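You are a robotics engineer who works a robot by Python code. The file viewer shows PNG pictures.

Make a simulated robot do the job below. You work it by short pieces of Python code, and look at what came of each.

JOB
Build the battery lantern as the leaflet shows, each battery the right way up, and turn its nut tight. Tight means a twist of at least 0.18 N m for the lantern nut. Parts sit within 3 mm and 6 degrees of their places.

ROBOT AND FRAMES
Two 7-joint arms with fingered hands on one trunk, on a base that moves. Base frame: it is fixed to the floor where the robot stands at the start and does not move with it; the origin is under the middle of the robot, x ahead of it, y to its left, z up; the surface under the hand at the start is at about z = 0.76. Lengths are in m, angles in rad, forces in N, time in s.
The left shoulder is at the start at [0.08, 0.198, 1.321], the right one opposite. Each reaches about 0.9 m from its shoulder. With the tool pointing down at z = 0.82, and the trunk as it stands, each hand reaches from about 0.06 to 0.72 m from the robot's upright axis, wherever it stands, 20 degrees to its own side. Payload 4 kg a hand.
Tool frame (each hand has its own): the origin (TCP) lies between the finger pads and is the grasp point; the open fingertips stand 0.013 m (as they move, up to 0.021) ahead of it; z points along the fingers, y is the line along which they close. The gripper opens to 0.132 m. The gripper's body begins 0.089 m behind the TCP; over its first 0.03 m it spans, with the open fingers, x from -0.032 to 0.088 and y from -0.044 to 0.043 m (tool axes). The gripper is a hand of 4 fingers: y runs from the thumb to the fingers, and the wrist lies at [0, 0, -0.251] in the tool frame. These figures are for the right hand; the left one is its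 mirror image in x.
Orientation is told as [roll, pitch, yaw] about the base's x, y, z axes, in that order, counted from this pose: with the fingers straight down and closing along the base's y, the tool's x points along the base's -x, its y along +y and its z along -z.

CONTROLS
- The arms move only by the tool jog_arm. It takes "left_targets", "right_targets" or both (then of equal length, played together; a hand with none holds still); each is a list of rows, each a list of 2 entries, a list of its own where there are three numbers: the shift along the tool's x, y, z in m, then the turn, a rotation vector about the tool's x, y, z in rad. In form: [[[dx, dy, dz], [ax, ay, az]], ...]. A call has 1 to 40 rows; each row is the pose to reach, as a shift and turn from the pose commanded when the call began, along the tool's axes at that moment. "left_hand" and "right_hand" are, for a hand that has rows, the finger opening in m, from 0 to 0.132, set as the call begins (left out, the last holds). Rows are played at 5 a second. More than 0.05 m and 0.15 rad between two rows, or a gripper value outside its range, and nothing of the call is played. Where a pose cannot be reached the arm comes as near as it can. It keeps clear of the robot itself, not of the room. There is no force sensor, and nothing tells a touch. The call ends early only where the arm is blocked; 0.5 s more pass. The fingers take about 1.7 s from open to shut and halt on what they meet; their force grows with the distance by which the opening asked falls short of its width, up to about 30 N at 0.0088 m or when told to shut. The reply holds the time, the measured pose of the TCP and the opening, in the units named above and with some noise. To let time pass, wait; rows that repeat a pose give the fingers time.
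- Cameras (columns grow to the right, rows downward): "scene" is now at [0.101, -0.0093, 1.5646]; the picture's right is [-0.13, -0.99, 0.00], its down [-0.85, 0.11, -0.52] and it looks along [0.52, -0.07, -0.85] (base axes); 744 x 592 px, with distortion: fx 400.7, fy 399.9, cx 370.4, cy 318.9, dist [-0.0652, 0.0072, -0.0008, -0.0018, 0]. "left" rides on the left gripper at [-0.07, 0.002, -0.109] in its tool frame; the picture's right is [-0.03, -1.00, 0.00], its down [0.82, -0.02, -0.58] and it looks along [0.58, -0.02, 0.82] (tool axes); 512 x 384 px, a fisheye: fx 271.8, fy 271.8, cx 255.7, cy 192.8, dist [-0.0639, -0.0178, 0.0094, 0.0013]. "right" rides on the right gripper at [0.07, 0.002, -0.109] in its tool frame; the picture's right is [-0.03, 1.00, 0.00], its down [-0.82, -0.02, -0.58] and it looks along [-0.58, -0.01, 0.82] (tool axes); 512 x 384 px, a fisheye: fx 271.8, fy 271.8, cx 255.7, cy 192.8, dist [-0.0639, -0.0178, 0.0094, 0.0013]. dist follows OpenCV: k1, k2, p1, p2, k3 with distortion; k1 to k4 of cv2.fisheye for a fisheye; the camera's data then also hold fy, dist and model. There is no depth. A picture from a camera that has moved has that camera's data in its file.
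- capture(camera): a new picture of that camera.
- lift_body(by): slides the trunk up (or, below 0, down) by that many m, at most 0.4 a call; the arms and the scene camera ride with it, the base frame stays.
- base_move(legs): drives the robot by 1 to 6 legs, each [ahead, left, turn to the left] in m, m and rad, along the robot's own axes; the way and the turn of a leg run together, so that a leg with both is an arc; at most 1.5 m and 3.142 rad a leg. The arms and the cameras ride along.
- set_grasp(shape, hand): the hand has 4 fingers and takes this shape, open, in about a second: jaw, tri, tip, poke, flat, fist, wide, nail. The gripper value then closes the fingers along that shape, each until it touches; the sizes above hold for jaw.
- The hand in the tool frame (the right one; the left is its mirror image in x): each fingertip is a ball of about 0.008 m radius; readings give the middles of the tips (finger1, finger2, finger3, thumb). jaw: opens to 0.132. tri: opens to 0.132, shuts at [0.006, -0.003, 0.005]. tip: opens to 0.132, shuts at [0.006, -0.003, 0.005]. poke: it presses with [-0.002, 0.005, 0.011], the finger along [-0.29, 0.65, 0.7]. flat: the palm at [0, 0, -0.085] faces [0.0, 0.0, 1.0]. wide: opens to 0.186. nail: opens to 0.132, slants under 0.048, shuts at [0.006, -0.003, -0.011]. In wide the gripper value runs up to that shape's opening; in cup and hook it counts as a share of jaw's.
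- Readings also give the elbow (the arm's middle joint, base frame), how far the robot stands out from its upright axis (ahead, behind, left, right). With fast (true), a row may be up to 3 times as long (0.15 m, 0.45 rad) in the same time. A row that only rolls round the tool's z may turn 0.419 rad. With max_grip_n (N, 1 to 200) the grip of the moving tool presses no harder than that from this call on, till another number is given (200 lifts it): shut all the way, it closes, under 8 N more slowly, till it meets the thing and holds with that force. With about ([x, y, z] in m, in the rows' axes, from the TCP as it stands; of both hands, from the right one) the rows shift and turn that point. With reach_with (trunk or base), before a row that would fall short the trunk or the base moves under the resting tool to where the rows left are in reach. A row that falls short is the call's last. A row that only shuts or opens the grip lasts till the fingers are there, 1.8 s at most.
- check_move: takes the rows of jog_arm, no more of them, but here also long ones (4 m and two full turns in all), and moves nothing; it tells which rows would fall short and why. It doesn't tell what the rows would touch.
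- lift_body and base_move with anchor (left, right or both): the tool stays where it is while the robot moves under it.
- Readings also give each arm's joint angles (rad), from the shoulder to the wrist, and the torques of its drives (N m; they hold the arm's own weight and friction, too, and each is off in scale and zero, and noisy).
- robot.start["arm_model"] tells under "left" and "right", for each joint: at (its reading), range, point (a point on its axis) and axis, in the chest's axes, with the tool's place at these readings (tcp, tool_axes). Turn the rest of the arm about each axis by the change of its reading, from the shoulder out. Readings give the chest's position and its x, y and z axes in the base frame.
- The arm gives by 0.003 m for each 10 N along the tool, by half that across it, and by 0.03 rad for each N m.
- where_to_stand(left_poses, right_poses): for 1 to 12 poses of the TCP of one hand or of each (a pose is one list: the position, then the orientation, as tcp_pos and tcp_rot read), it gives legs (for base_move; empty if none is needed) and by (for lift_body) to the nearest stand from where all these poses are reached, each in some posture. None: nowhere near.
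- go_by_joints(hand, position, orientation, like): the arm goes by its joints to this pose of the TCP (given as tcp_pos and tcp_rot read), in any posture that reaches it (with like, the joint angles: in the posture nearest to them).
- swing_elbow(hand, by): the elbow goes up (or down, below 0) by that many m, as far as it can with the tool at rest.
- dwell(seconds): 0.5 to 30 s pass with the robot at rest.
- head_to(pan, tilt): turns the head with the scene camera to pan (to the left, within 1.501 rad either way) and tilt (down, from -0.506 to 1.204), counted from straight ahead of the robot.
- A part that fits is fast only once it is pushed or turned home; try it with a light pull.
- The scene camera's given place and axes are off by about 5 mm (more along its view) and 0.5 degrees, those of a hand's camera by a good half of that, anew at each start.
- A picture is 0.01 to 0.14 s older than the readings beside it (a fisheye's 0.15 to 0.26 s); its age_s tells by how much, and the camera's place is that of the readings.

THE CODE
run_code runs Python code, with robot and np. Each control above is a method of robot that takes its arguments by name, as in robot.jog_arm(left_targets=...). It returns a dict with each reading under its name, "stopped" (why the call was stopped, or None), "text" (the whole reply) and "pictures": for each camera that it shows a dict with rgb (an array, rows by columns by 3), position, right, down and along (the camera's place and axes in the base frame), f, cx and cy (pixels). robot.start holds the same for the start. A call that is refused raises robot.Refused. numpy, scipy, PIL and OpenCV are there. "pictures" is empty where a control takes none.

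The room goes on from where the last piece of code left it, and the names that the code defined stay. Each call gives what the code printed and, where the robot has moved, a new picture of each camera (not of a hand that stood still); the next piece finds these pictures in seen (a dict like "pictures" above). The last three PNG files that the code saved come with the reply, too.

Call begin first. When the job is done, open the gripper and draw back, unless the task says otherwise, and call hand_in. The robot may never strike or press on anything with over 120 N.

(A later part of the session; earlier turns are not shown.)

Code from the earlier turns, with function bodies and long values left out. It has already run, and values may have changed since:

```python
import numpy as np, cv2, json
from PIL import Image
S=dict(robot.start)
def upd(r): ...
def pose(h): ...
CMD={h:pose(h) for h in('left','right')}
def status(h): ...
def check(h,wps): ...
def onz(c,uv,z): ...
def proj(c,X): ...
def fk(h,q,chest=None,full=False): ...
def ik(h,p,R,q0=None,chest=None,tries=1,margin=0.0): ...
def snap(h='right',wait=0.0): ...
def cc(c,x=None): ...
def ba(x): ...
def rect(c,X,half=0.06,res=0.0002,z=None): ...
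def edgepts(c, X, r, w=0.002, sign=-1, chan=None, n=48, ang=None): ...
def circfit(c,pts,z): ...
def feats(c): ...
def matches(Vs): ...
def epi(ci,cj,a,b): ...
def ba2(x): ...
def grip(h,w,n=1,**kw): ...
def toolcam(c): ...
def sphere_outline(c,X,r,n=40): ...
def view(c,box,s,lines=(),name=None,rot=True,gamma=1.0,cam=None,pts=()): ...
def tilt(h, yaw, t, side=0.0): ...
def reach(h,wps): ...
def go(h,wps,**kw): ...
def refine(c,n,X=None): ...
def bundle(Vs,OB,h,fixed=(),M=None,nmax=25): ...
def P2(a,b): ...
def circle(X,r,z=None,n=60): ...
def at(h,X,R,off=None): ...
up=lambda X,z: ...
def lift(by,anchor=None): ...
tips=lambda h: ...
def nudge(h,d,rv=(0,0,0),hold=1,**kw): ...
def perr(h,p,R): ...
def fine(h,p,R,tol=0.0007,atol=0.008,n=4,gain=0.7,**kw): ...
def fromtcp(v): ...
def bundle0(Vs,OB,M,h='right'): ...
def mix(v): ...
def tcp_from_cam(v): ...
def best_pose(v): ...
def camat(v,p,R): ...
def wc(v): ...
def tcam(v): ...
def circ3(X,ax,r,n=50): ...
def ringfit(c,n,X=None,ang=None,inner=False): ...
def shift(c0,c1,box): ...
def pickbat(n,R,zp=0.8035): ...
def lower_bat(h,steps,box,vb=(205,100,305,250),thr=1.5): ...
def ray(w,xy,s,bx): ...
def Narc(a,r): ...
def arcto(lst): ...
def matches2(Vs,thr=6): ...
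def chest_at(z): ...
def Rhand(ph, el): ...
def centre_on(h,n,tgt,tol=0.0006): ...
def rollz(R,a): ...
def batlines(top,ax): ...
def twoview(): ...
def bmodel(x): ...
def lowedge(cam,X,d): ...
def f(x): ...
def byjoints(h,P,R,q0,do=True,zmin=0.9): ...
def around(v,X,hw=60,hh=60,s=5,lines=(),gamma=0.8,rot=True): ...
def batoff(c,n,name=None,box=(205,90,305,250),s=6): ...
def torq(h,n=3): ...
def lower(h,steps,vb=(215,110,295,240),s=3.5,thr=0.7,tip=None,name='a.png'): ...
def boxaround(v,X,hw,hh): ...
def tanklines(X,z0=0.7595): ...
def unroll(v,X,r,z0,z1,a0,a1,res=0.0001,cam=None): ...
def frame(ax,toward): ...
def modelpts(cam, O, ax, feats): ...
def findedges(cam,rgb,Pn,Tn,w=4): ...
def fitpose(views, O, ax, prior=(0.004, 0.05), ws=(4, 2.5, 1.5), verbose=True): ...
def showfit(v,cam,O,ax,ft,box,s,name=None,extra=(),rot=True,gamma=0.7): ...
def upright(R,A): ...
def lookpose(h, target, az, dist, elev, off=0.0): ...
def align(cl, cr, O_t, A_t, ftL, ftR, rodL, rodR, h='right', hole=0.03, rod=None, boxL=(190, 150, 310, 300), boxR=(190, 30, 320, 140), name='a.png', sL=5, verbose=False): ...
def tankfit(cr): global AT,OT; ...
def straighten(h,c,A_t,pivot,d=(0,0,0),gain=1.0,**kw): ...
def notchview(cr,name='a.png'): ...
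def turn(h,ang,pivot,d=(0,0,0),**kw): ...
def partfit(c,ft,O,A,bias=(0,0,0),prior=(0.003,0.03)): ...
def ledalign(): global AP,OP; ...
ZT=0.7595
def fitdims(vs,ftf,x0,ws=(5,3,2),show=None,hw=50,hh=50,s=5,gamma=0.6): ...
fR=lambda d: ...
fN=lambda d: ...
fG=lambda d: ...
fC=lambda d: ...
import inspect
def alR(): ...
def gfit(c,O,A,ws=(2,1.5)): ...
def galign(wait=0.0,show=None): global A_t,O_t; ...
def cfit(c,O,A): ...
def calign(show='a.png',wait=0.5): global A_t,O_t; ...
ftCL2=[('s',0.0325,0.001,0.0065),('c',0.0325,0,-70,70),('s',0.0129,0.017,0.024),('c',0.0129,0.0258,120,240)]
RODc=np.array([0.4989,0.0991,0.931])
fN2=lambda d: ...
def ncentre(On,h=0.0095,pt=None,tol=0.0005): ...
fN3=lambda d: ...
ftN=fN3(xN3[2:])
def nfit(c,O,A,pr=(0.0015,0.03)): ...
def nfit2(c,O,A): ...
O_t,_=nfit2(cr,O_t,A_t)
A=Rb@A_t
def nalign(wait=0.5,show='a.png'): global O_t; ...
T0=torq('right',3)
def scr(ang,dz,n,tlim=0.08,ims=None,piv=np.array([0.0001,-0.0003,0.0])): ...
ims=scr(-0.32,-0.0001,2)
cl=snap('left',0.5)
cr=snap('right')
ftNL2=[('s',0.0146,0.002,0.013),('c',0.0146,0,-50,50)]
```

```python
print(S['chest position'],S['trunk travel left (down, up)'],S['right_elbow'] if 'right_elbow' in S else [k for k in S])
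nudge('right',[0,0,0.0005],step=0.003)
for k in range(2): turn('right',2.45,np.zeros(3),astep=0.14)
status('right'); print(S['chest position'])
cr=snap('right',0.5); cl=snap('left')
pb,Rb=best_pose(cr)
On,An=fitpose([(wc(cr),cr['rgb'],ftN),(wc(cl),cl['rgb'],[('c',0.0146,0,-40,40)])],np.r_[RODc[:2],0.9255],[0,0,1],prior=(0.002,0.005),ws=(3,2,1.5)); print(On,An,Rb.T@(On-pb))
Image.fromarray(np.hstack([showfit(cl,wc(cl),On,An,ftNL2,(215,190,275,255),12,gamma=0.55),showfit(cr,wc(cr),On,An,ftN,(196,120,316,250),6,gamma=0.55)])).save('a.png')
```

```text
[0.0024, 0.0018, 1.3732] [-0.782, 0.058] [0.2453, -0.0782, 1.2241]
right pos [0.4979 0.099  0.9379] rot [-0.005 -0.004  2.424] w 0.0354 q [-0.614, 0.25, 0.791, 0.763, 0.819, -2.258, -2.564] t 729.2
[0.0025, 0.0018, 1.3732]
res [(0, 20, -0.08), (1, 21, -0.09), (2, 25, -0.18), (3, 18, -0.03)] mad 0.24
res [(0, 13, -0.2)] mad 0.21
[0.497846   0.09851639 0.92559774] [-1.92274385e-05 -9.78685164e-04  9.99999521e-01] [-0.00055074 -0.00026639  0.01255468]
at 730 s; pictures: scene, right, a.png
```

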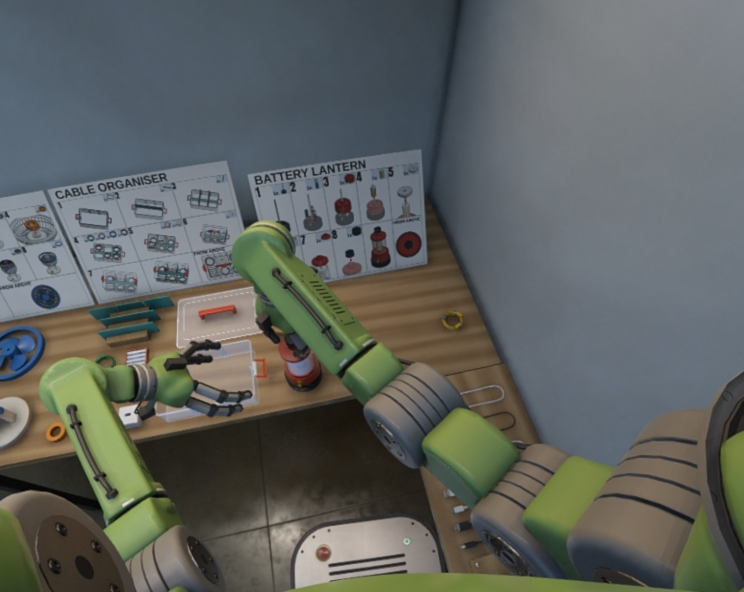

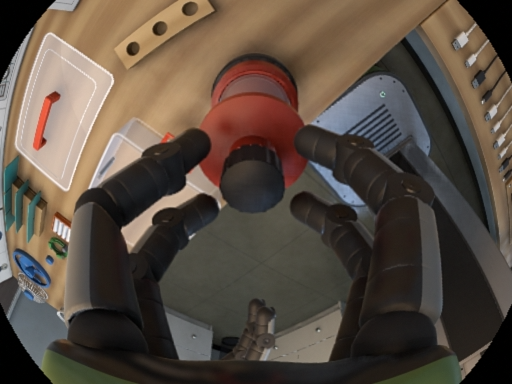

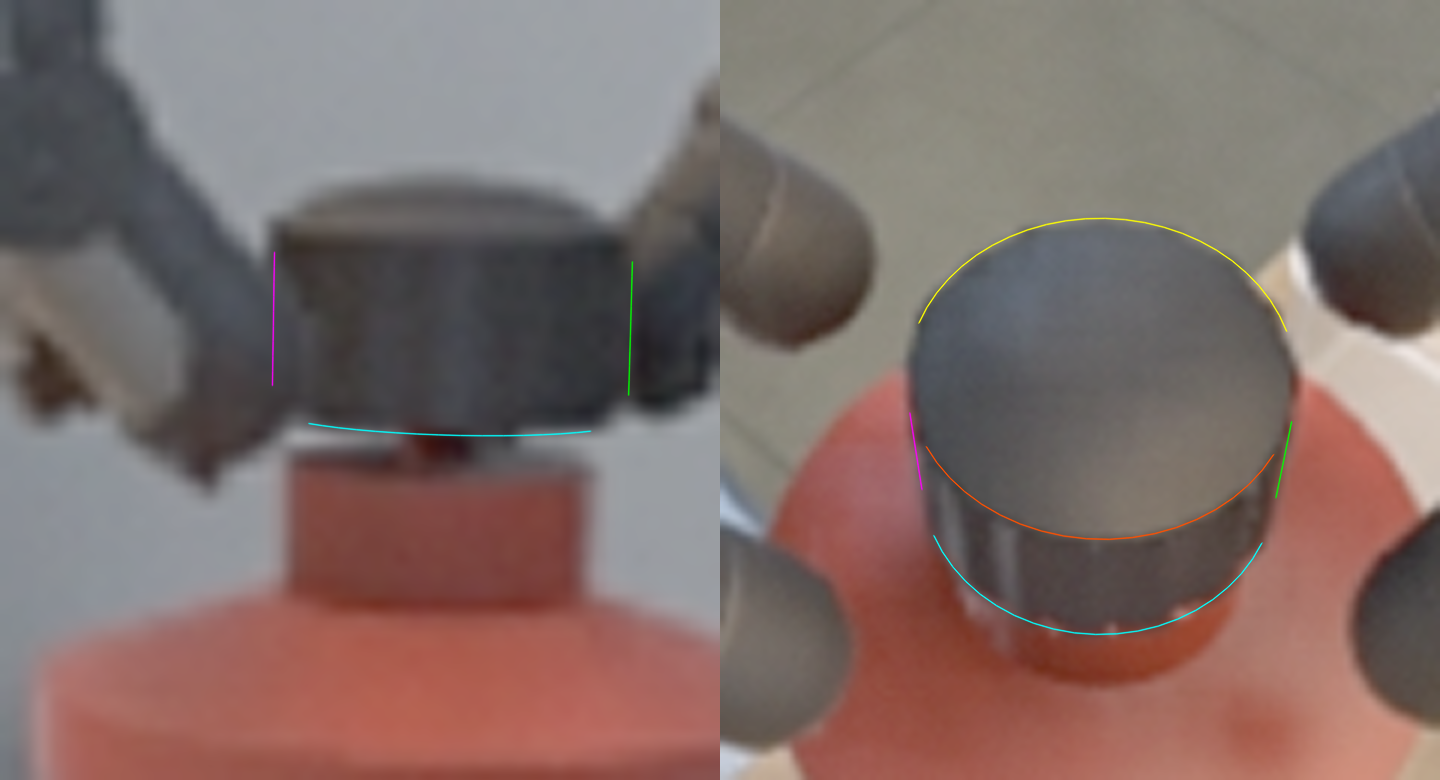

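```python
e=On-(pb+Rb@np.array([0,-0.0002,0.0135])); print(e)
nudge('right',e*0.8,step=0.003)
T0=torq('right',2); print(T0.round(2))
grip('right',0.0,3,max_grip_n=9); upd(robot.dwell(seconds=1.0)); print(S['right_fingertips'],(torq('right',1)-T0).round(2))
nudge('right',[0,0,-0.0006],step=0.003)
O_t=np.array([0,-0.0002,0.013])
ims=scr(-0.68,-0.00014,8)
```

```text
[-0.00036836  0.00040756  0.00094845]
[ 0.34 16.01 10.31  4.48  0.02 -0.14  0.04]
grip right 0.0 -> 0.0 [[0.0181, 0.0096, 0.0051], [-0.018, 0.0069, 0.0049], [-0.0172, -0.006, 0.0044], [0.02, -0.0041, 0.0049]] None
[[0.0181, 0.0096, 0.0051], [-0.0179, 0.0062, 0.0046], [-0.0181, -0.005, 0.0032], [0.02, -0.0041, 0.0049]] [-0.05  2.62  1.95  1.04 -0.03 -0.01  0.  ]
q7 -1.916 p [0.4968 0.0984 0.9276] cmd z 0.9259 dT [-0.22  1.68  1.69  0.91  0.19  0.16 -0.05] [-1.  3.  5.]
q7 -1.274 p [0.4969 0.0986 0.9275] cmd z 0.9258 dT [-0.21  2.18  1.85  0.84  0.08  0.08 -0.02] [-2.  2.  6.]
q7 -0.628 p [0.4972 0.0983 0.9275] cmd z 0.9256 dT [-0.08  1.93  1.93  0.93 -0.05 -0.01 -0.05] [-0.  5.  2.]
q7 0.014 p [0.4984 0.0993 0.9267] cmd z 0.9255 dT [ 0.09  1.53  1.54  0.79  0.04  0.08 -0.02] [-1. -1.  6.]
q7 0.663 p [0.498  0.0991 0.9266] cmd z 0.9253 dT [-0.09  1.33  1.7   0.7  -0.01 -0.04 -0.03] [ 1. -1.  4.]
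q7 1.311 p [0.4989 0.0972 0.9254] cmd z 0.9252 dT [ 0.13  1.56  1.46  0.61 -0.06 -0.16 -0.03] [1. 4. 4.]
q7 1.967 p [0.4989 0.0976 0.9254] cmd z 0.9251 dT [ 0.03  1.66  1.55  0.64 -0.07 -0.1  -0.02] [4. 1. 6.]
q7 2.651 p [0.4994 0.0985 0.9258] cmd z 0.9249 dT [ 0.29  0.51  0.75  0.31 -0.12 -0.04 -0.01] [1. 2. 3.]
at 754 s; pictures: scene, right, b.png
```

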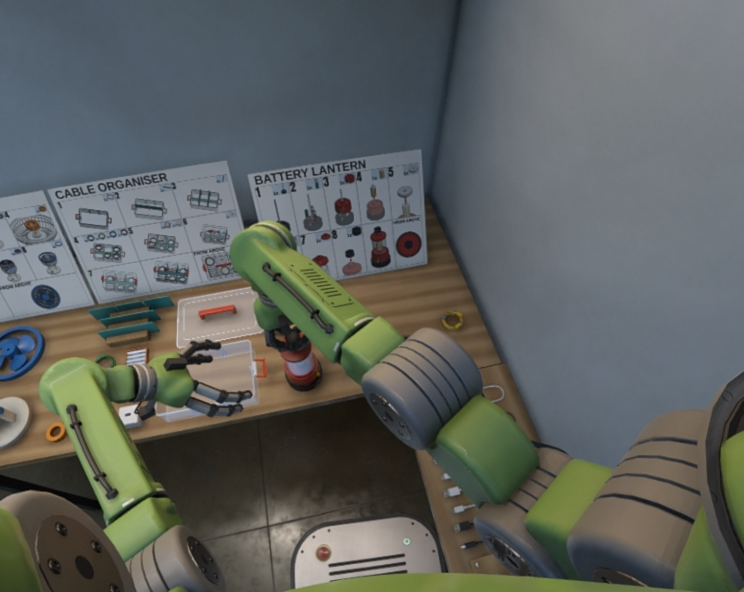

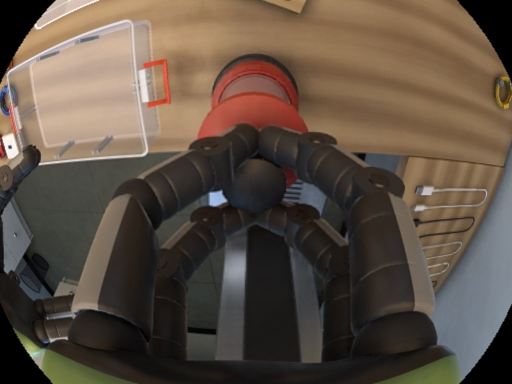

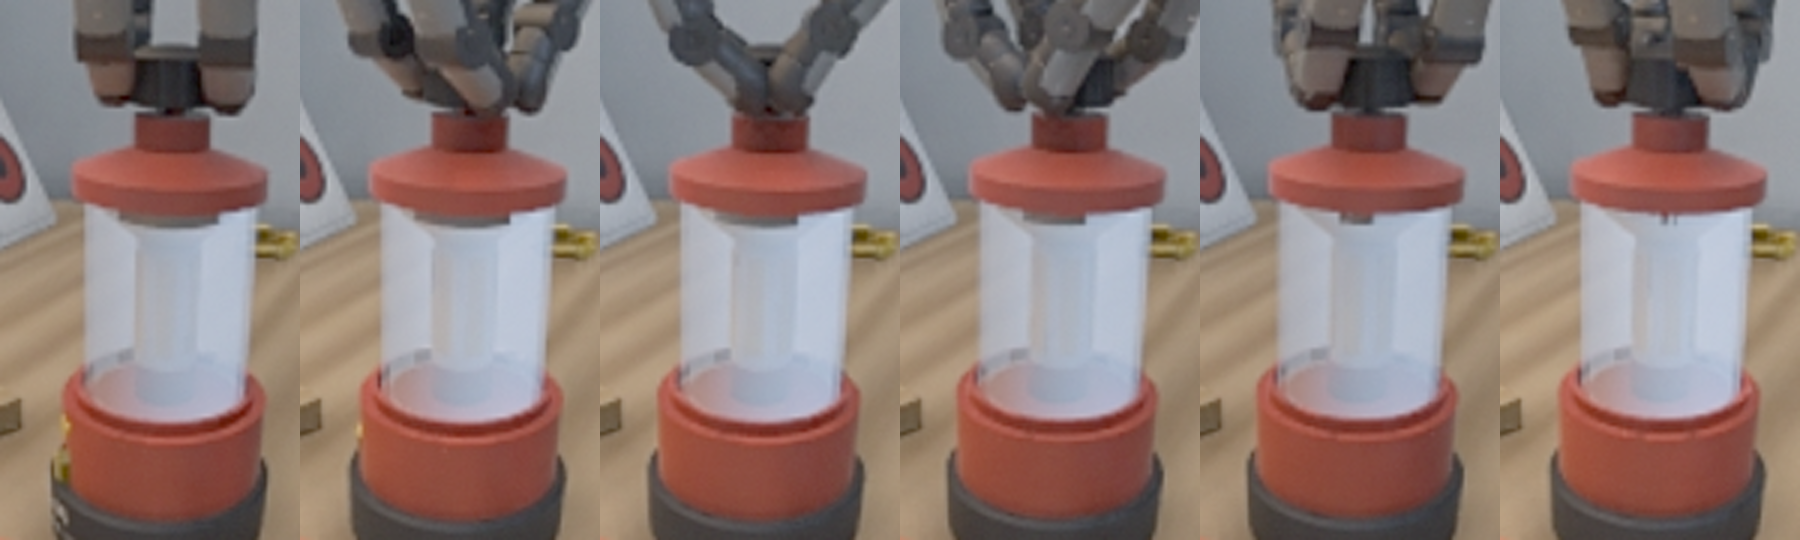

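```python
nudge('right',[0,0,-0.0012],step=0.003); print((torq('right',1)-T0).round(2))
grip('right',0.036,4)
c=snap('scene',0.5); cl=snap('left'); cr=snap('right')
u,v=proj(cc(c),np.r_[RODc[:2],0.8]).astype(int)
s0=robot.start['pictures']['scene']; u0,v0=proj(cc(s0),np.array([0.5,0.136,0.79])).astype(int)
A=view(c,(u-40,v-50,u+40,v+30),8,rot=False,gamma=0.7); B=view(s0,(u0-40,v0-50,u0+40,v0+30),8,rot=False,gamma=0.7)
Image.fromarray(np.hstack([A,B,view(cl,(185,50,315,260),640/210,gamma=0.6)[:640]])).save('a.png')
```

```text
[ 0.04  0.59  0.72  0.28 -0.13 -0.05  0.02]
grip right 0.036 -> 0.0365 [[0.0184, 0.0266, 0.0048], [-0.0177, 0.0259, 0.0049], [-0.0183, -0.0275, 0.0051], [0.0182, -0.0263, 0.0055]] None
Traceback (most recent call last):
  File "code148", line 5, in <module>
    s0=robot.start['pictures']['scene']; u0,v0=proj(cc(s0),np.array([0.5,0.136,0.79])).astype(int)
                                                    ~~^^^^
  File "code12", line 13, in cc
    if x is None: x=CAL[c['hand']]
                        ~^^^^^^^^
KeyError: 'hand'
at 758 s; pictures: scene, right
```

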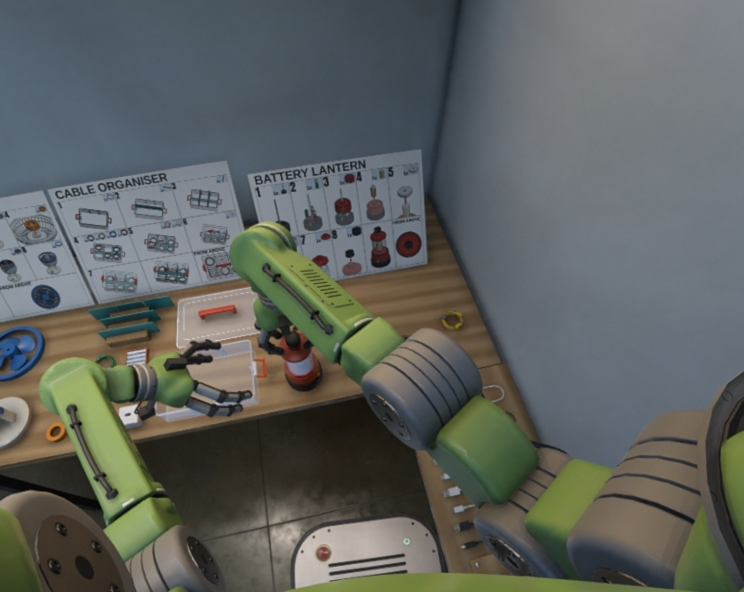

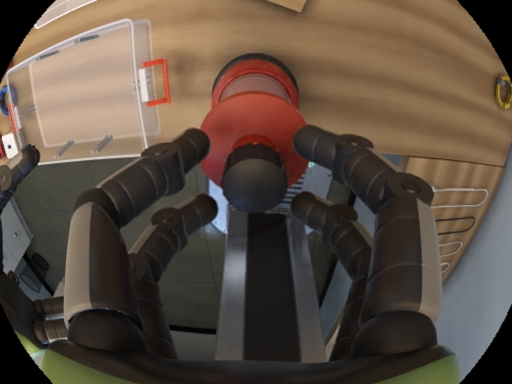

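```python
s0=dict(robot.start['pictures']['scene']); s0['hand']='scene'; s0['tcp']=None
u0,v0=proj(cc(s0),np.array([0.5,0.136,0.79])).astype(int)
A=view(c,(u-40,v-50,u+40,v+30),8,rot=False,gamma=0.7); B=view(s0,(u0-40,v0-50,u0+40,v0+30),8,rot=False,gamma=0.7)
Image.fromarray(np.hstack([A,B])).save('a.png')
vs=[cr]
for k in range(4):
    turn('right',1.3,np.zeros(3),astep=0.14); vs.append(snap('right',0.5))
Image.fromarray(np.hstack([view(v,(196,40,316,220),3,gamma=0.7) for v in vs])).save('b.png'); status('right')
print([round(float(np.degrees(np.arctan2(*(wc(v)['position']-RODc)[1::-1]))),1) for v in vs])
```

```text
right pos [0.4983 0.0987 0.937 ] rot [1.000e-03 0.000e+00 2.181e+00] w 0.0365 q [-0.616, 0.239, 0.829, 0.719, 0.799, -2.234, -2.337] t 772.0
[3.0, 79.0, 154.2, -131.7, -58.7]
at 772 s; pictures: scene, right, a.png, b.png
```

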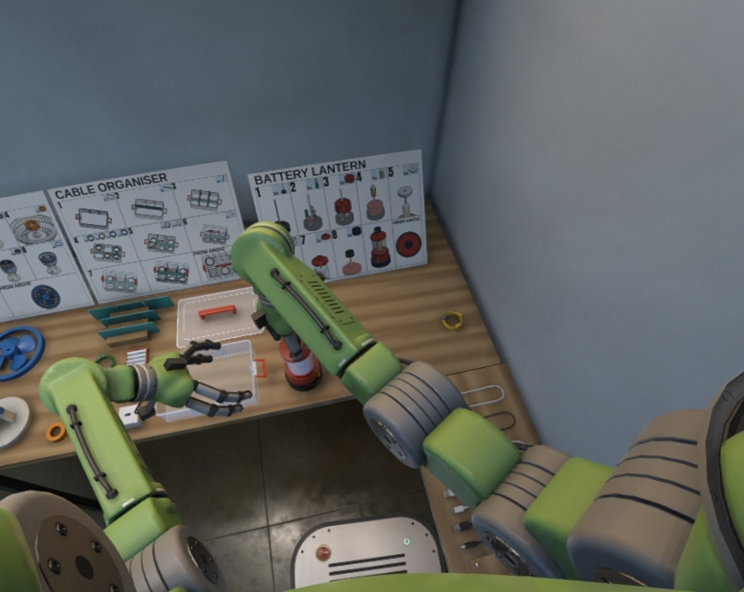

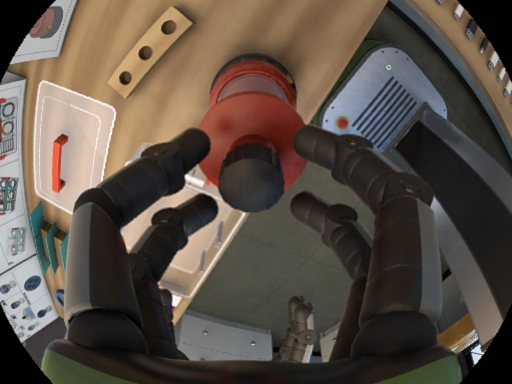

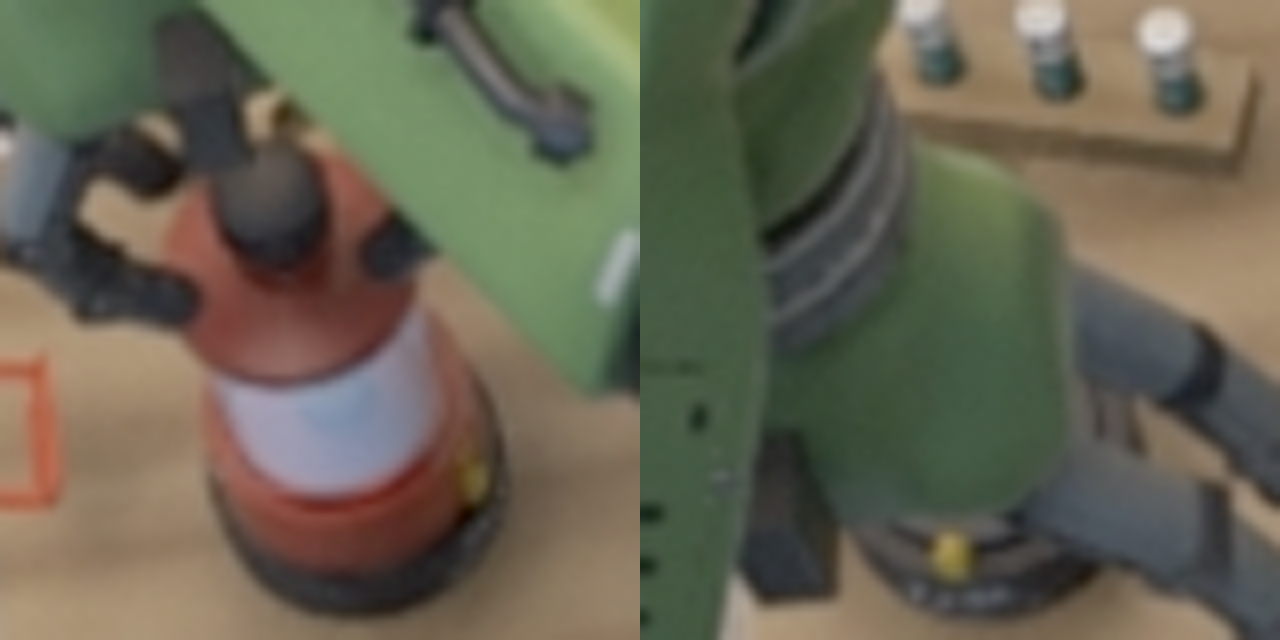

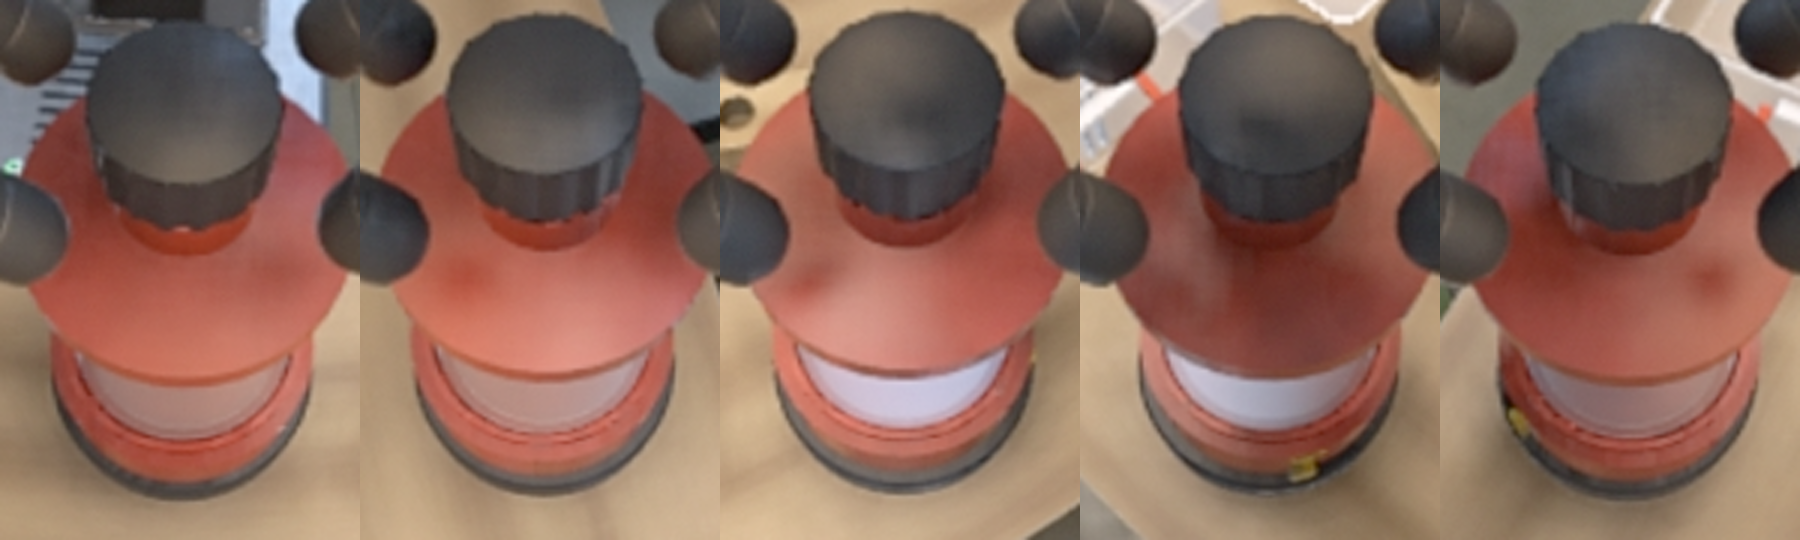

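```python
def yellow(rgb,box):
    im=rgb[box[1]:box[3],box[0]:box[2]].astype(float); m=(im[...,0]-im[...,2]>45)&(im[...,1]>0.72*im[...,0])&(im[...,2]<0.42*im[...,1])
    ys,xs=np.nonzero(m); return (np.array([xs.mean()+box[0],ys.mean()+box[1]]) if len(xs) else None),len(xs)
k0=np.array([u0-40+(952-640)/8,v0-50+555/8]); X0=onz(cc(s0),k0,0.797); print(X0,np.degrees(np.arctan2(X0[1]-0.136,X0[0]-0.5)))
k1=np.array([316-(1303-1080)/3,220-467/3]); X1=onz(wc(vs[3]),k1,0.80); print(X1,np.degrees(np.arctan2(X1[1]-0.0985,X1[0]-0.4985)))
nudge('right',[0,0,0.001],step=0.003)
T0=torq('right',2); print(T0.round(2))
grip('right',0.0,3,max_grip_n=9); upd(robot.dwell(seconds=1.0)); print(S['right_fingertips'],(torq('right',1)-T0).round(2))
ims=scr(-0.4,0,3)
```

```text
[0.45392352 0.13780106 0.797     ] 177.76153785670382
[0.48375446 0.0653771  0.8       ] -113.99751017430856
[ 0.24 15.88 10.48  4.52 -0.   -0.16  0.03]
grip right 0.0 -> 0.0048 [[0.0179, 0.0086, 0.005], [-0.0181, 0.0047, 0.0042], [-0.0181, -0.0083, 0.005], [0.0191, -0.012, 0.0049]] None
[[0.0179, 0.0086, 0.005], [-0.0181, 0.0047, 0.0042], [-0.0181, -0.0083, 0.005], [0.0191, -0.012, 0.0049]] [ 0.03  2.64  1.8   0.79  0.02  0.01 -0.  ]
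q7 -1.962 p [0.499  0.0986 0.9241] cmd z 0.9247 dT [-0.05  1.52  1.53  0.94  0.16  0.06 -0.04] [ 2. -1.  6.]
q7 -1.58 p [0.4989 0.0983 0.924 ] cmd z 0.9247 dT [ 0.04  2.16  1.46  0.76 -0.06 -0.06 -0.  ] [-1.  4.  3.]
q7 -1.201 p [0.4987 0.0985 0.9239] cmd z 0.9247 dT [-0.09  2.3   1.66  0.91  0.11 -0.05 -0.03] [ 2. -4.  1.]
at 783 s; pictures: scene, right, b.png
```

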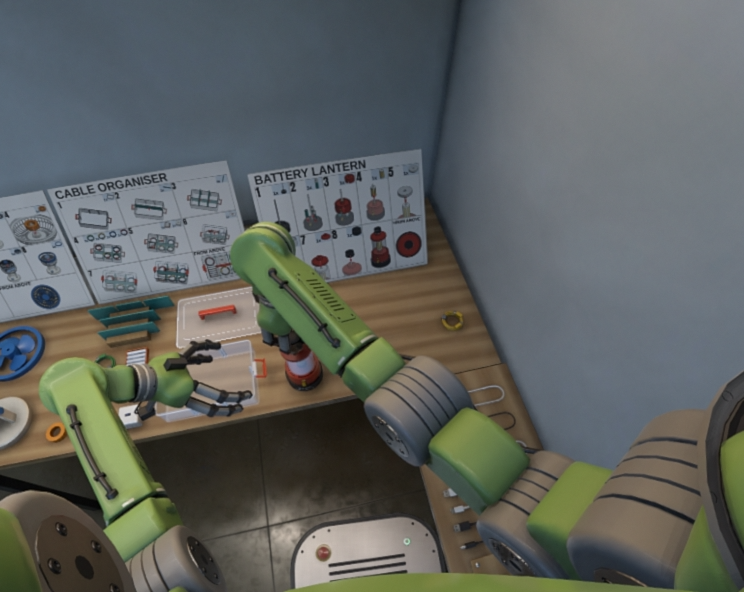

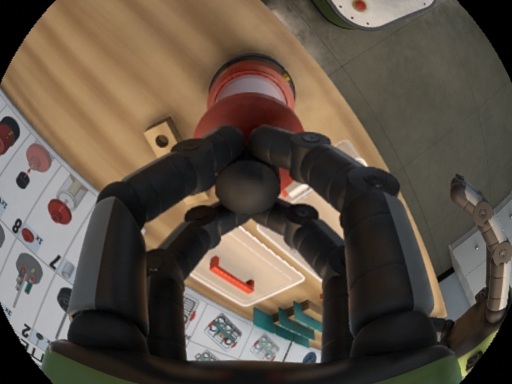

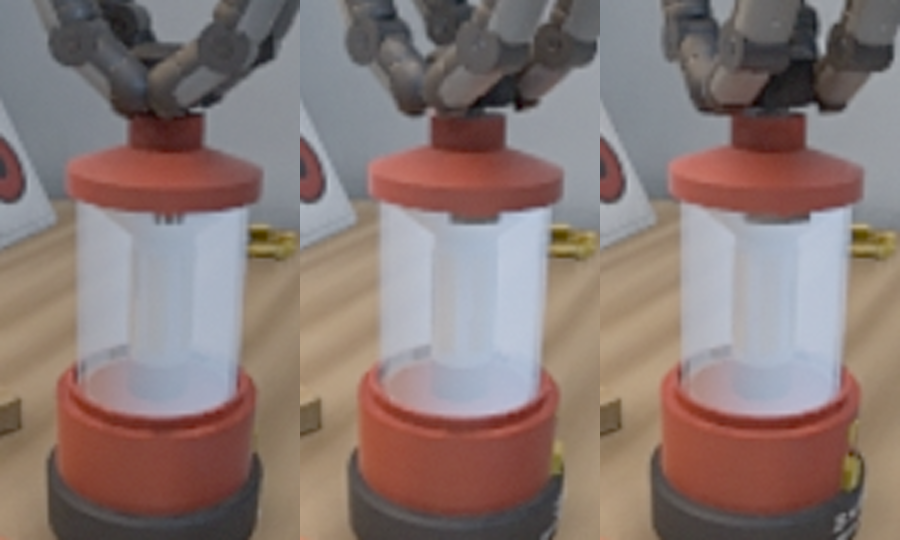

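```python
def press(target=-3.0):
    for i in range(6):
        s=(torq('right',1)-T0)[1:4].sum(); print('  force sum',round(s,2),end='')
        if abs(s-target)<1.0: break
        nudge('right',[0,0,np.clip((target-s)/3.5*0.001,-0.0012,0.001)],step=0.003)
    print()
def keyx(cl):
    im=cl['rgb'][85:112,200:275].astype(float); w=np.clip(np.minimum(im[...,0],im[...,1])-im[...,2]*1.6-8,0,None)*(im[...,1]>0.75*im[...,0])*(im[...,2]<0.45*im[...,1])
    return 200+(w.sum(0)*np.arange(75)).sum()/max(w.sum(),1e-6)
def scr2(ang,n,tlim=0.08):
    ims=[]; k0=keyx(snap('left')); dz=0.00022*ang
    for i in range(n):
        turn('right',ang,np.zeros(3),d=(0,0,dz)); T=torq('right',1)-T0; cl=snap('left'); p,R=pose('right'); k=keyx(cl)
        print('q7',S['right_joint angles'][6],'p',p.round(4),'cmd z',CMD['right'][0][2].round(4),'dT',T.round(2),'key',round(k,1),round(k-k0,1))
        ims.append(view(cl,(195,75,295,255),3,gamma=0.6))
        dz=0.00022*ang+np.clip((-3.0-T[1:4].sum())/3.5*0.0006,-0.0006,0.0004)
        if abs(T[6])>tlim or abs(k-k0)>1.6: print('STOP'); break
    Image.fromarray(np.hstack(ims[-6:])).save('b.png')
press()
scr2(-0.45,9)
```

```text
force sum 4.49  force sum 1.96  force sum -2.17
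q7 -0.782 p [0.4982 0.1001 0.9361] cmd z 0.9352 dT [ 0.14 -2.62 -1.2  -0.99 -0.08 -0.45  0.02] key 211.2 -0.3
q7 -0.351 p [0.4988 0.0998 0.9359] cmd z 0.9354 dT [-0.64 -2.52 -1.32 -0.89  0.58 -0.16  0.02] key 211.1 -0.4
q7 0.079 p [0.4989 0.099  0.9361] cmd z 0.9356 dT [-0.58 -2.68 -1.39 -1.01  0.76  0.01  0.04] key 210.4 -1.1
q7 0.506 p [0.4983 0.0987 0.9363] cmd z 0.9359 dT [-1.04 -2.03 -1.13 -0.78  0.96  0.24  0.02] key 210.2 -1.3
q7 0.935 p [0.4985 0.0986 0.9363] cmd z 0.9359 dT [-1.21 -1.7  -1.24 -0.71  1.06  0.48  0.02] key 210.2 -1.2
q7 1.367 p [0.4989 0.0966 0.9365] cmd z 0.936 dT [-1.08 -1.35 -1.05 -0.56  0.94  0.6   0.03] key 209.9 -1.6
STOP
at 797 s; pictures: scene, right, b.png
```

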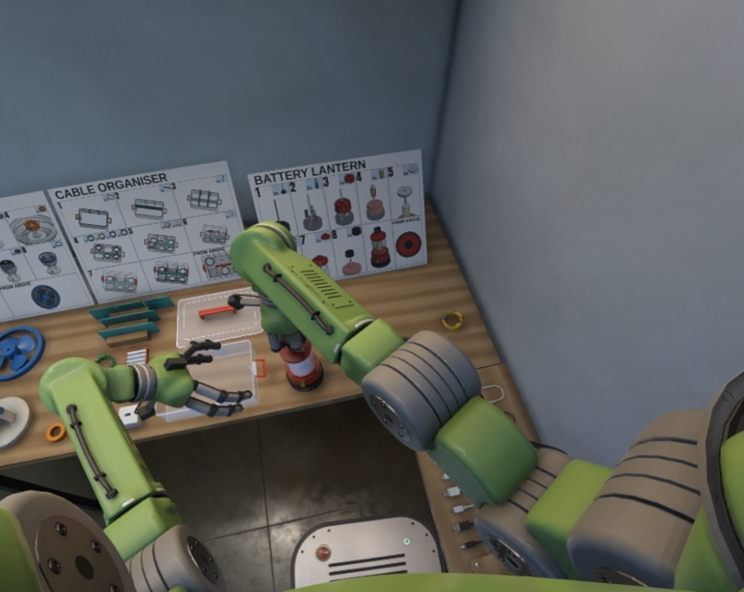

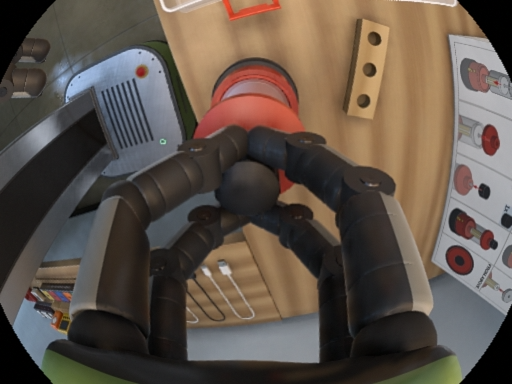

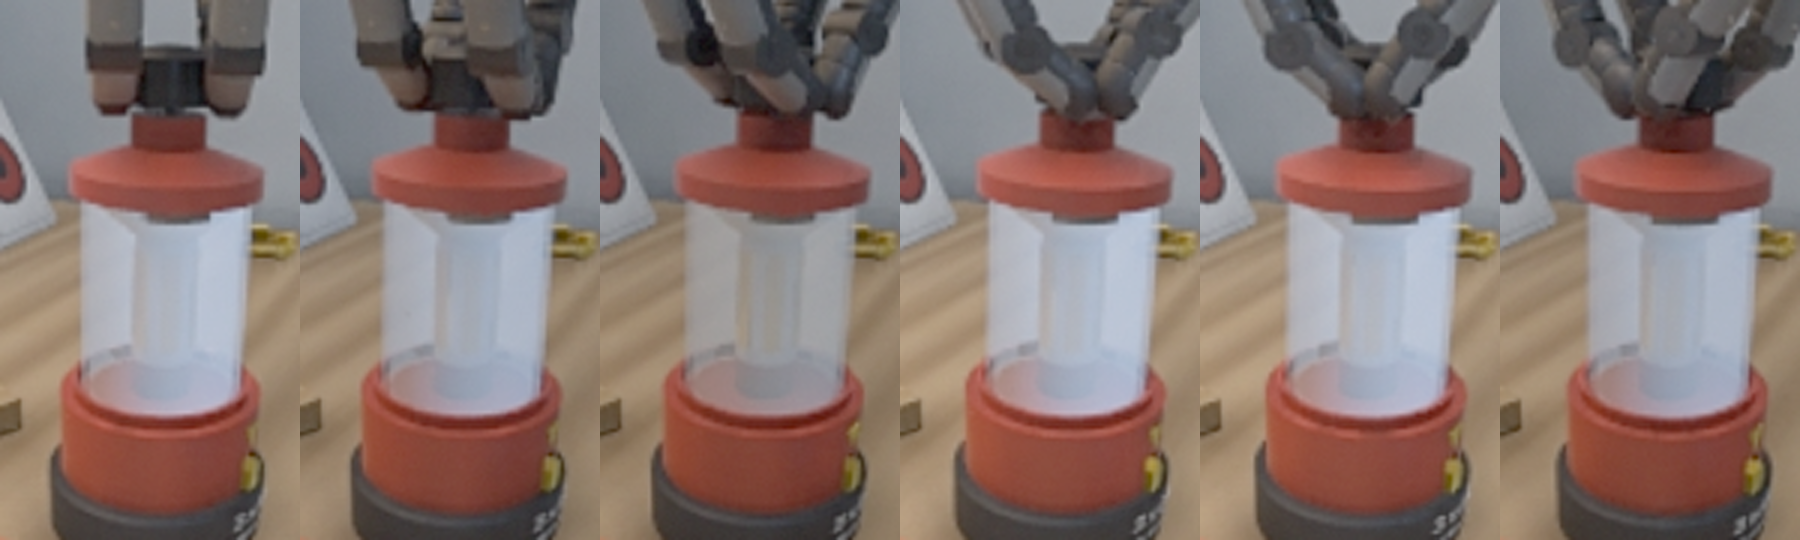

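```python
grip('right',0.04,5)
nudge('right',[0,0,0.035],step=0.012)
turn('right',1.9,np.zeros(3),astep=0.14)
cr=snap('right',0.5); cl=snap('left'); status('right')
Oc,Ac=fitpose([(wc(cr),cr['rgb'],[('c',0.0327,0.0076,-120,120)]),(wc(cl),cl['rgb'],ftCL2[:3])],[0.4975,0.0975,0.8965],[0,0,1],prior=(0.003,0.01),ws=(4,2.5,1.5)); print('cap',Oc,Ac)
On,An=fitpose([(wc(cr),cr['rgb'],ftN),(wc(cl),cl['rgb'],ftNL2)],np.r_[Oc[:2],0.925],[0,0,1],prior=(0.002,0.005),ws=(3,2,1.5)); print('nut',On,An)
Ob,Ab=fitpose([(wc(cl),cl['rgb'],[('s',0.040,0.004,0.026),('c',0.040,0,-70,70)]),(wc(cr),cr['rgb'],[('c',0.040,0.030,-60,60)])],np.r_[Oc[:2],ZT],[0,0,1],prior=(0.003,0.003),ws=(3,2,1.5)); print('base',Ob,Ab)
Image.fromarray(np.hstack([showfit(cl,wc(cl),On,An,ftNL2,(210,170,280,255),9,gamma=0.55),view(cl,(185,45,300,265),765/220,gamma=0.6)[:765],showfit(cr,wc(cr),On,An,ftN,(196,40,316,210),4.5,gamma=0.55)])).save('a.png')
```

```text
grip right 0.04 -> 0.0416 [[0.0183, 0.0285, 0.0047], [-0.0181, 0.0281, 0.0049], [-0.0176, -0.0291, 0.005], [0.0182, -0.0278, 0.0052]] None
right pos [0.4982 0.0984 0.9732] rot [ 0.002 -0.001  0.184] w 0.0416 q [-0.616, 0.187, 1.208, 0.326, 0.735, -2.129, -0.403] t 805.1
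res [(0, 38, 0.58)] mad 0.6
res [(0, 20, -0.3), (1, 22, -0.03), (2, 20, -0.05)] mad 0.22
cap [0.49762656 0.09481311 0.89603938] [0.00628114 0.00356544 0.99997392]
res [(0, 20, 0.31), (1, 20, -0.04), (2, 25, 0.24), (3, 18, -0.12)] mad 0.25
res [(0, 20, 0.2), (1, 16, 0.35)] mad 0.35
nut [0.49836308 0.09405142 0.92543246] [0.00160437 0.00643579 0.999978  ]
res [(0, 16, 0.51), (1, 23, 0.01)] mad 0.38
res [(0, 19, 0.15)] mad 0.71
base [0.49706573 0.0971513  0.76305029] [-1.32073516e-03 -7.15437490e-04  9.99998872e-01]
at 805 s; pictures: scene, right, a.png
```

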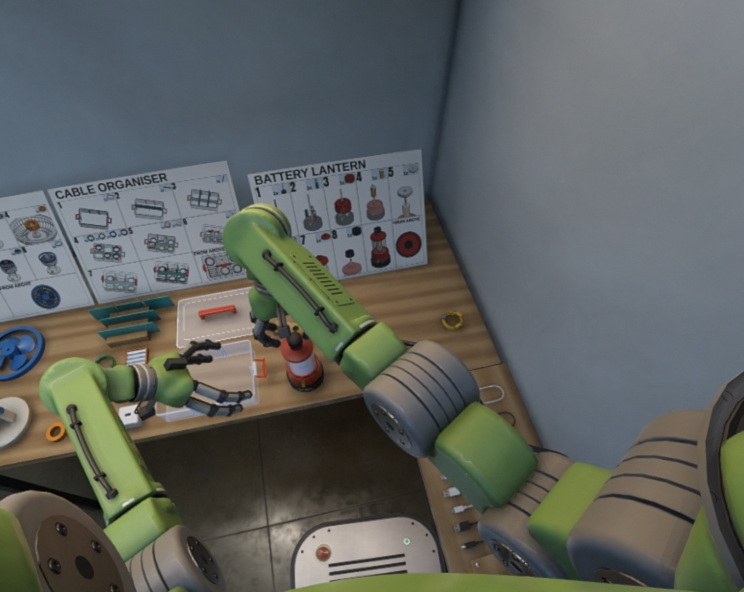

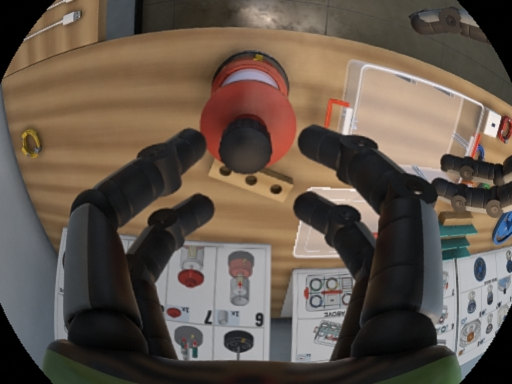

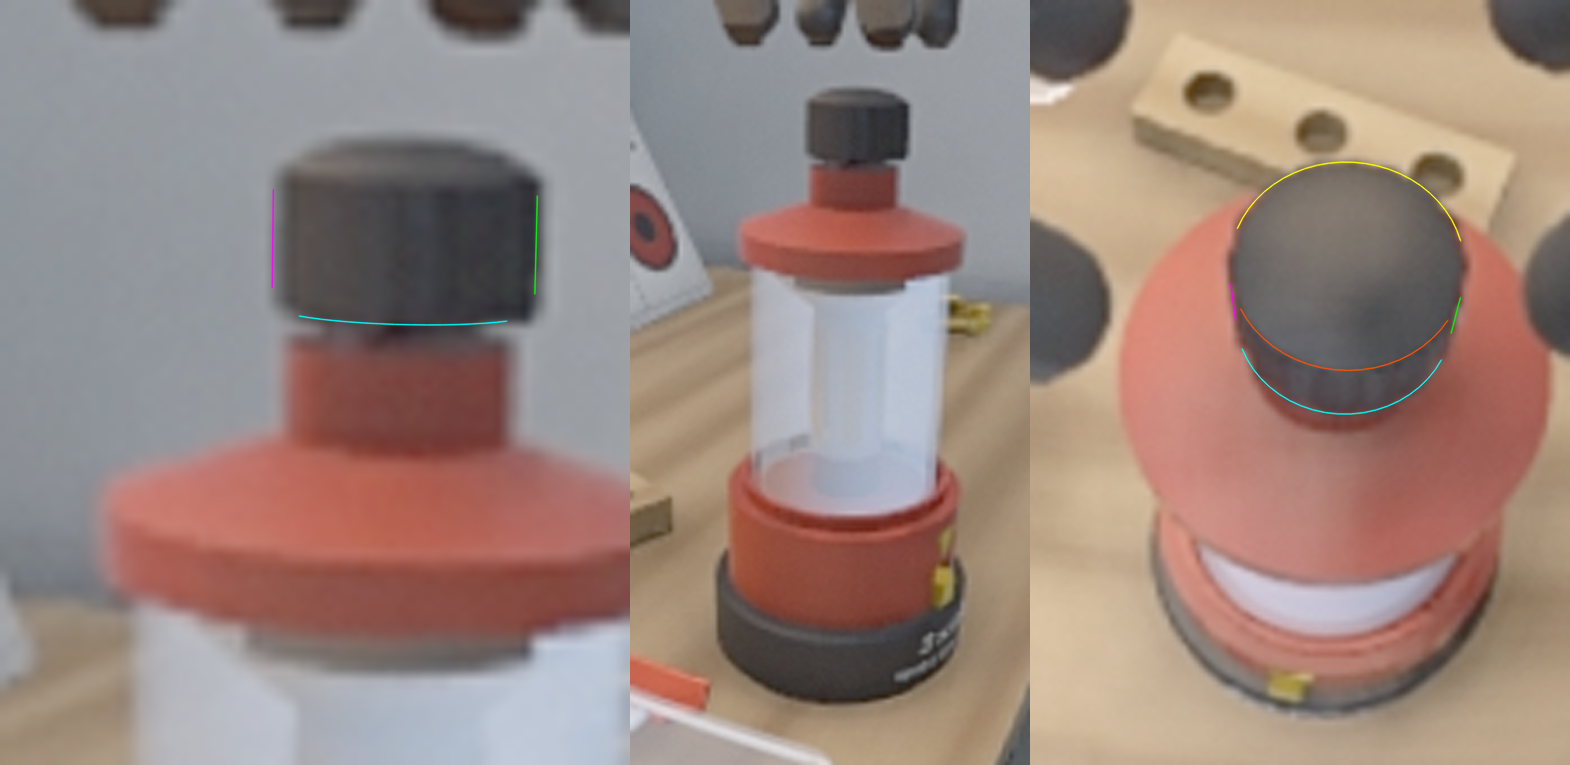

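```python
LC=np.array([0.4978,0.0948,ZT])
NEARL=np.array([-0.018,0,0.0055])
print('box corner',onz(wc(cr),[351,62],0.81),onz(wc(cr),[342,140],0.81),'latch',onz(wc(cr),[328,101],0.80),'table edge',onz(wc(cr),[256,33],ZT),onz(wc(cr),[350,42],ZT))
print(S['left_elbow'],S['left_joint angles'],[ (j['range']) for j in robot.start['arm_model']['left']['joints']] if 'joints' in robot.start['arm_model']['left'] else robot.start['arm_model']['left'].keys())
for az in (2.8,3.0,np.pi):
  for t in (0.85,1.0):
    RL=tilt('left',az,t); g=at('left',LC+[0,0,0.015],RL,NEARL)
    pre=(g[0]-RL[:,2]*0.09,RL)
    q,e=ik('left',*g,q0=np.array(S['left_joint angles'])); q2,e2=ik('left',*pre,q0=q)
    print(az,t,q.round(2),round(e,4),q2.round(2),round(e2,4),np.round(fk('left',q,full=True)[2][3],2))
    print('   ',check('left',[(np.array([0.40,0.2,0.93]),tilt('left',2.5,0.8)),pre,g]).split('\n')[0][:300])
```

```text
box corner [0.44240378 0.18891116 0.81      ] [0.53116748 0.20267726 0.81      ] latch [0.49299795 0.17800045 0.8       ] table edge [0.43483565 0.0908417  0.7595    ] [0.41934901 0.20087424 0.7595    ]
[0.0928, 0.2087, 1.1336] [0.576, -0.726, 1.374, 0.967, 1.4, -2.004, -2.485] dict_keys(['at', 'range', 'point', 'axis', 'slides', 'tcp', 'tool_axes'])
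2.8 0.85 [-0.17 -0.73  1.08  0.85  0.46 -0.44 -1.9 ] 0.0 [-0.11 -1.12  1.22  1.2   0.52 -0.56 -1.92] 0.0 [0.06 0.2  1.1 ]
    left hand would fall short: row 2, 3 (row 2: the arm would meet the robot's body; short by 0.099 m and 0.244 rad; another posture of the arm reaches the last pose; with reach_with the robot looks for a place from which the rows are in reach)
2.8 1.0 [-0.15 -0.75  1.07  0.78  1.06 -0.22 -2.62] 0.0 [-0.06 -1.15  1.19  1.1   1.07 -0.33 -2.61] 0.0 [0.05 0.2  1.1 ]
    left hand would fall short: row 2, 3 (row 2: the arm would meet the robot's body; short by 0.108 m and 0.314 rad; another posture of the arm reaches the last pose; with reach_with the robot looks for a place from which the rows are in reach)
3.0 0.85 [-0.32 -0.59  0.73  1.17 -0.14 -0.56 -1.06] 0.0 [-0.38 -0.92  0.83  1.5  -0.14 -0.7  -0.97] 0.0 [0.05 0.21 1.07]
    left hand would fall short: row 2, 3 (row 2: the arm would meet the robot's body; short by 0.117 m and 0.454 rad; another posture of the arm reaches the last pose; with reach_with the robot looks for a place from which the rows are in reach)
3.0 1.0 [-0.33 -0.82  1.37  0.41  1.34  0.19 -2.9 ] 0.0 [-0.42 -1.15  1.32  0.85  1.44  0.27 -3.  ] 0.0207 [0.08 0.2  1.13]
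    left hand would fall short: row 2, 3 (row 2: the arm would meet the robot's body; short by 0.122 m and 0.489 rad; another posture of the arm reaches the last pose; with reach_with the robot looks for a place from which the rows are in reach)
3.141592653589793 0.85 [-0.41 -0.53  0.64  1.23 -0.38 -0.7  -0.63] 0.0 [-0.55 -0.82  0.74  1.54 -0.36 -0.91 -0.5 ] 0.0 [0.05 0.21 1.06]
    left hand would fall short: row 2, 3 (row 2: the arm would meet the robot's body; short by 0.128 m and 0.593 rad; another posture of the arm reaches the last pose; with reach_with the robot looks for a place from which the rows are in reach)
3.141592653589793 1.0 [-0.46 -0.78  1.38  0.35  1.46  0.44 -3.  ] 0.0 [-0.67 -1.15  1.59  0.51  1.47  0.67 -3.  ] 0.0164 [0.09 0.2  1.13]
    left hand would fall short: row 2, 3 (row 2: the arm would meet the robot's body; short by 0.13 m and 0.628 rad; another posture of the arm reaches the last pose; with reach_with the robot looks for a place from which the rows are in reach)
at 805 s; pictures: scene
```

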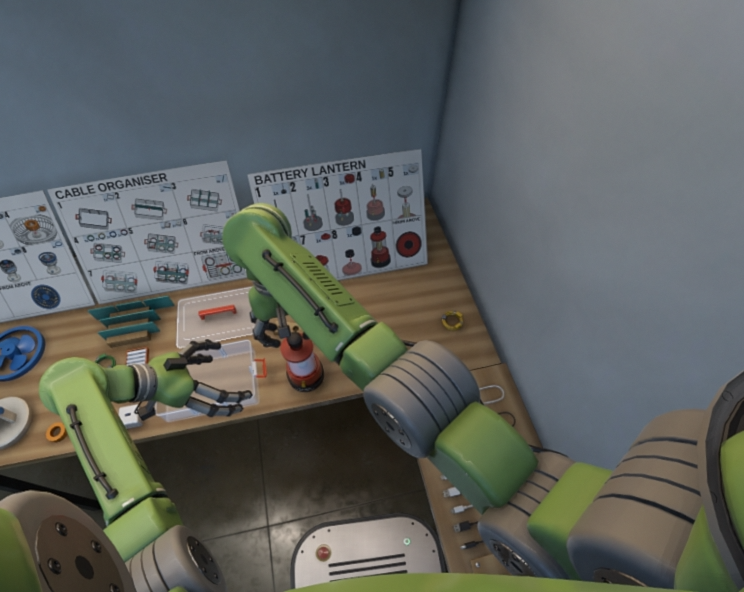

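```python
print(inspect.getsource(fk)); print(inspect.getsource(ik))
AM=robot.start['arm_model']['left']; print(AM['range'],AM['at'],AM['slides'])
print(np.round(fk('left',np.array(S['left_joint angles']),full=True)[2],3))
print(np.round(fk('right',np.array(S['right_joint angles']),full=True)[2],3),S['right_elbow'])
rng=np.random.default_rng(0); lo,hi=np.array(AM['range']).T
RL=tilt('left',3.0,0.85); g=at('left',LC+[0,0,0.015],RL,NEARL); sols=[]
for k in range(60):
    q,e=ik('left',*g,q0=rng.uniform(lo*0.8,hi*0.8))
    if e<0.001: sols.append(q)
sols.sort(key=lambda q:(q[5]>0,q[3]>0.3,-fk('left',q,full=True)[2][3][1]))
for q in sols: print(q.round(2),np.round(fk('left',q,full=True)[2][3],3),'margin',np.minimum(q-lo,hi-q).min().round(2))
```

```text
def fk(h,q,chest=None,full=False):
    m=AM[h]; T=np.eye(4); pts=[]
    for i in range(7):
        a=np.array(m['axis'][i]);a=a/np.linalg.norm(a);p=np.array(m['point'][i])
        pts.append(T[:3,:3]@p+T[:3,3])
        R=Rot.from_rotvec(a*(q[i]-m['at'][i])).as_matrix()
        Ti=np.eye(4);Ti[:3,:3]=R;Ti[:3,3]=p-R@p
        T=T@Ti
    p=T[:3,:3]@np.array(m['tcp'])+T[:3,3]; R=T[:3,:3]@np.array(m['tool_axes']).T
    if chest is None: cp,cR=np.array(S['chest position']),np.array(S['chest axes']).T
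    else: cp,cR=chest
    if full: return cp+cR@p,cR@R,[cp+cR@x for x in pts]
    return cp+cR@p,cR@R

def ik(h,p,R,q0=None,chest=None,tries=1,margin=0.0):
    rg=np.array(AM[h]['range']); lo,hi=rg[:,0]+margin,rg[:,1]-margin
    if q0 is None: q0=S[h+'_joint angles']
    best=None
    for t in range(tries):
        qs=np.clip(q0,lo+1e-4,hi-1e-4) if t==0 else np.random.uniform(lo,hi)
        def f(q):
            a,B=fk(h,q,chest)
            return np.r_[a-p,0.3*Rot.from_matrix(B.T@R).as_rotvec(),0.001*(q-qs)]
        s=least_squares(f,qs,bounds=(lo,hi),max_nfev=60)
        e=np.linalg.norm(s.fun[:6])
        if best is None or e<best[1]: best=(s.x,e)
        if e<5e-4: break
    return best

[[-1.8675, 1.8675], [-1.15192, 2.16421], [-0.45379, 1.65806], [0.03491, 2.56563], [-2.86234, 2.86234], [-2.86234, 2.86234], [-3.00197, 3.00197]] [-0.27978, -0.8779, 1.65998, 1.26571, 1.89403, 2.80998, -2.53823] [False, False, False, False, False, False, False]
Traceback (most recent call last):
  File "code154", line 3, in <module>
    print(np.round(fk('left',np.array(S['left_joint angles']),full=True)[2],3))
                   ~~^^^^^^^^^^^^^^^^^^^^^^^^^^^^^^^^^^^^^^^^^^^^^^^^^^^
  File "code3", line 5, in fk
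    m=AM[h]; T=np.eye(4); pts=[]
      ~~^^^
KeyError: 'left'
at 805 s; pictures: none, as the robot has not moved
```

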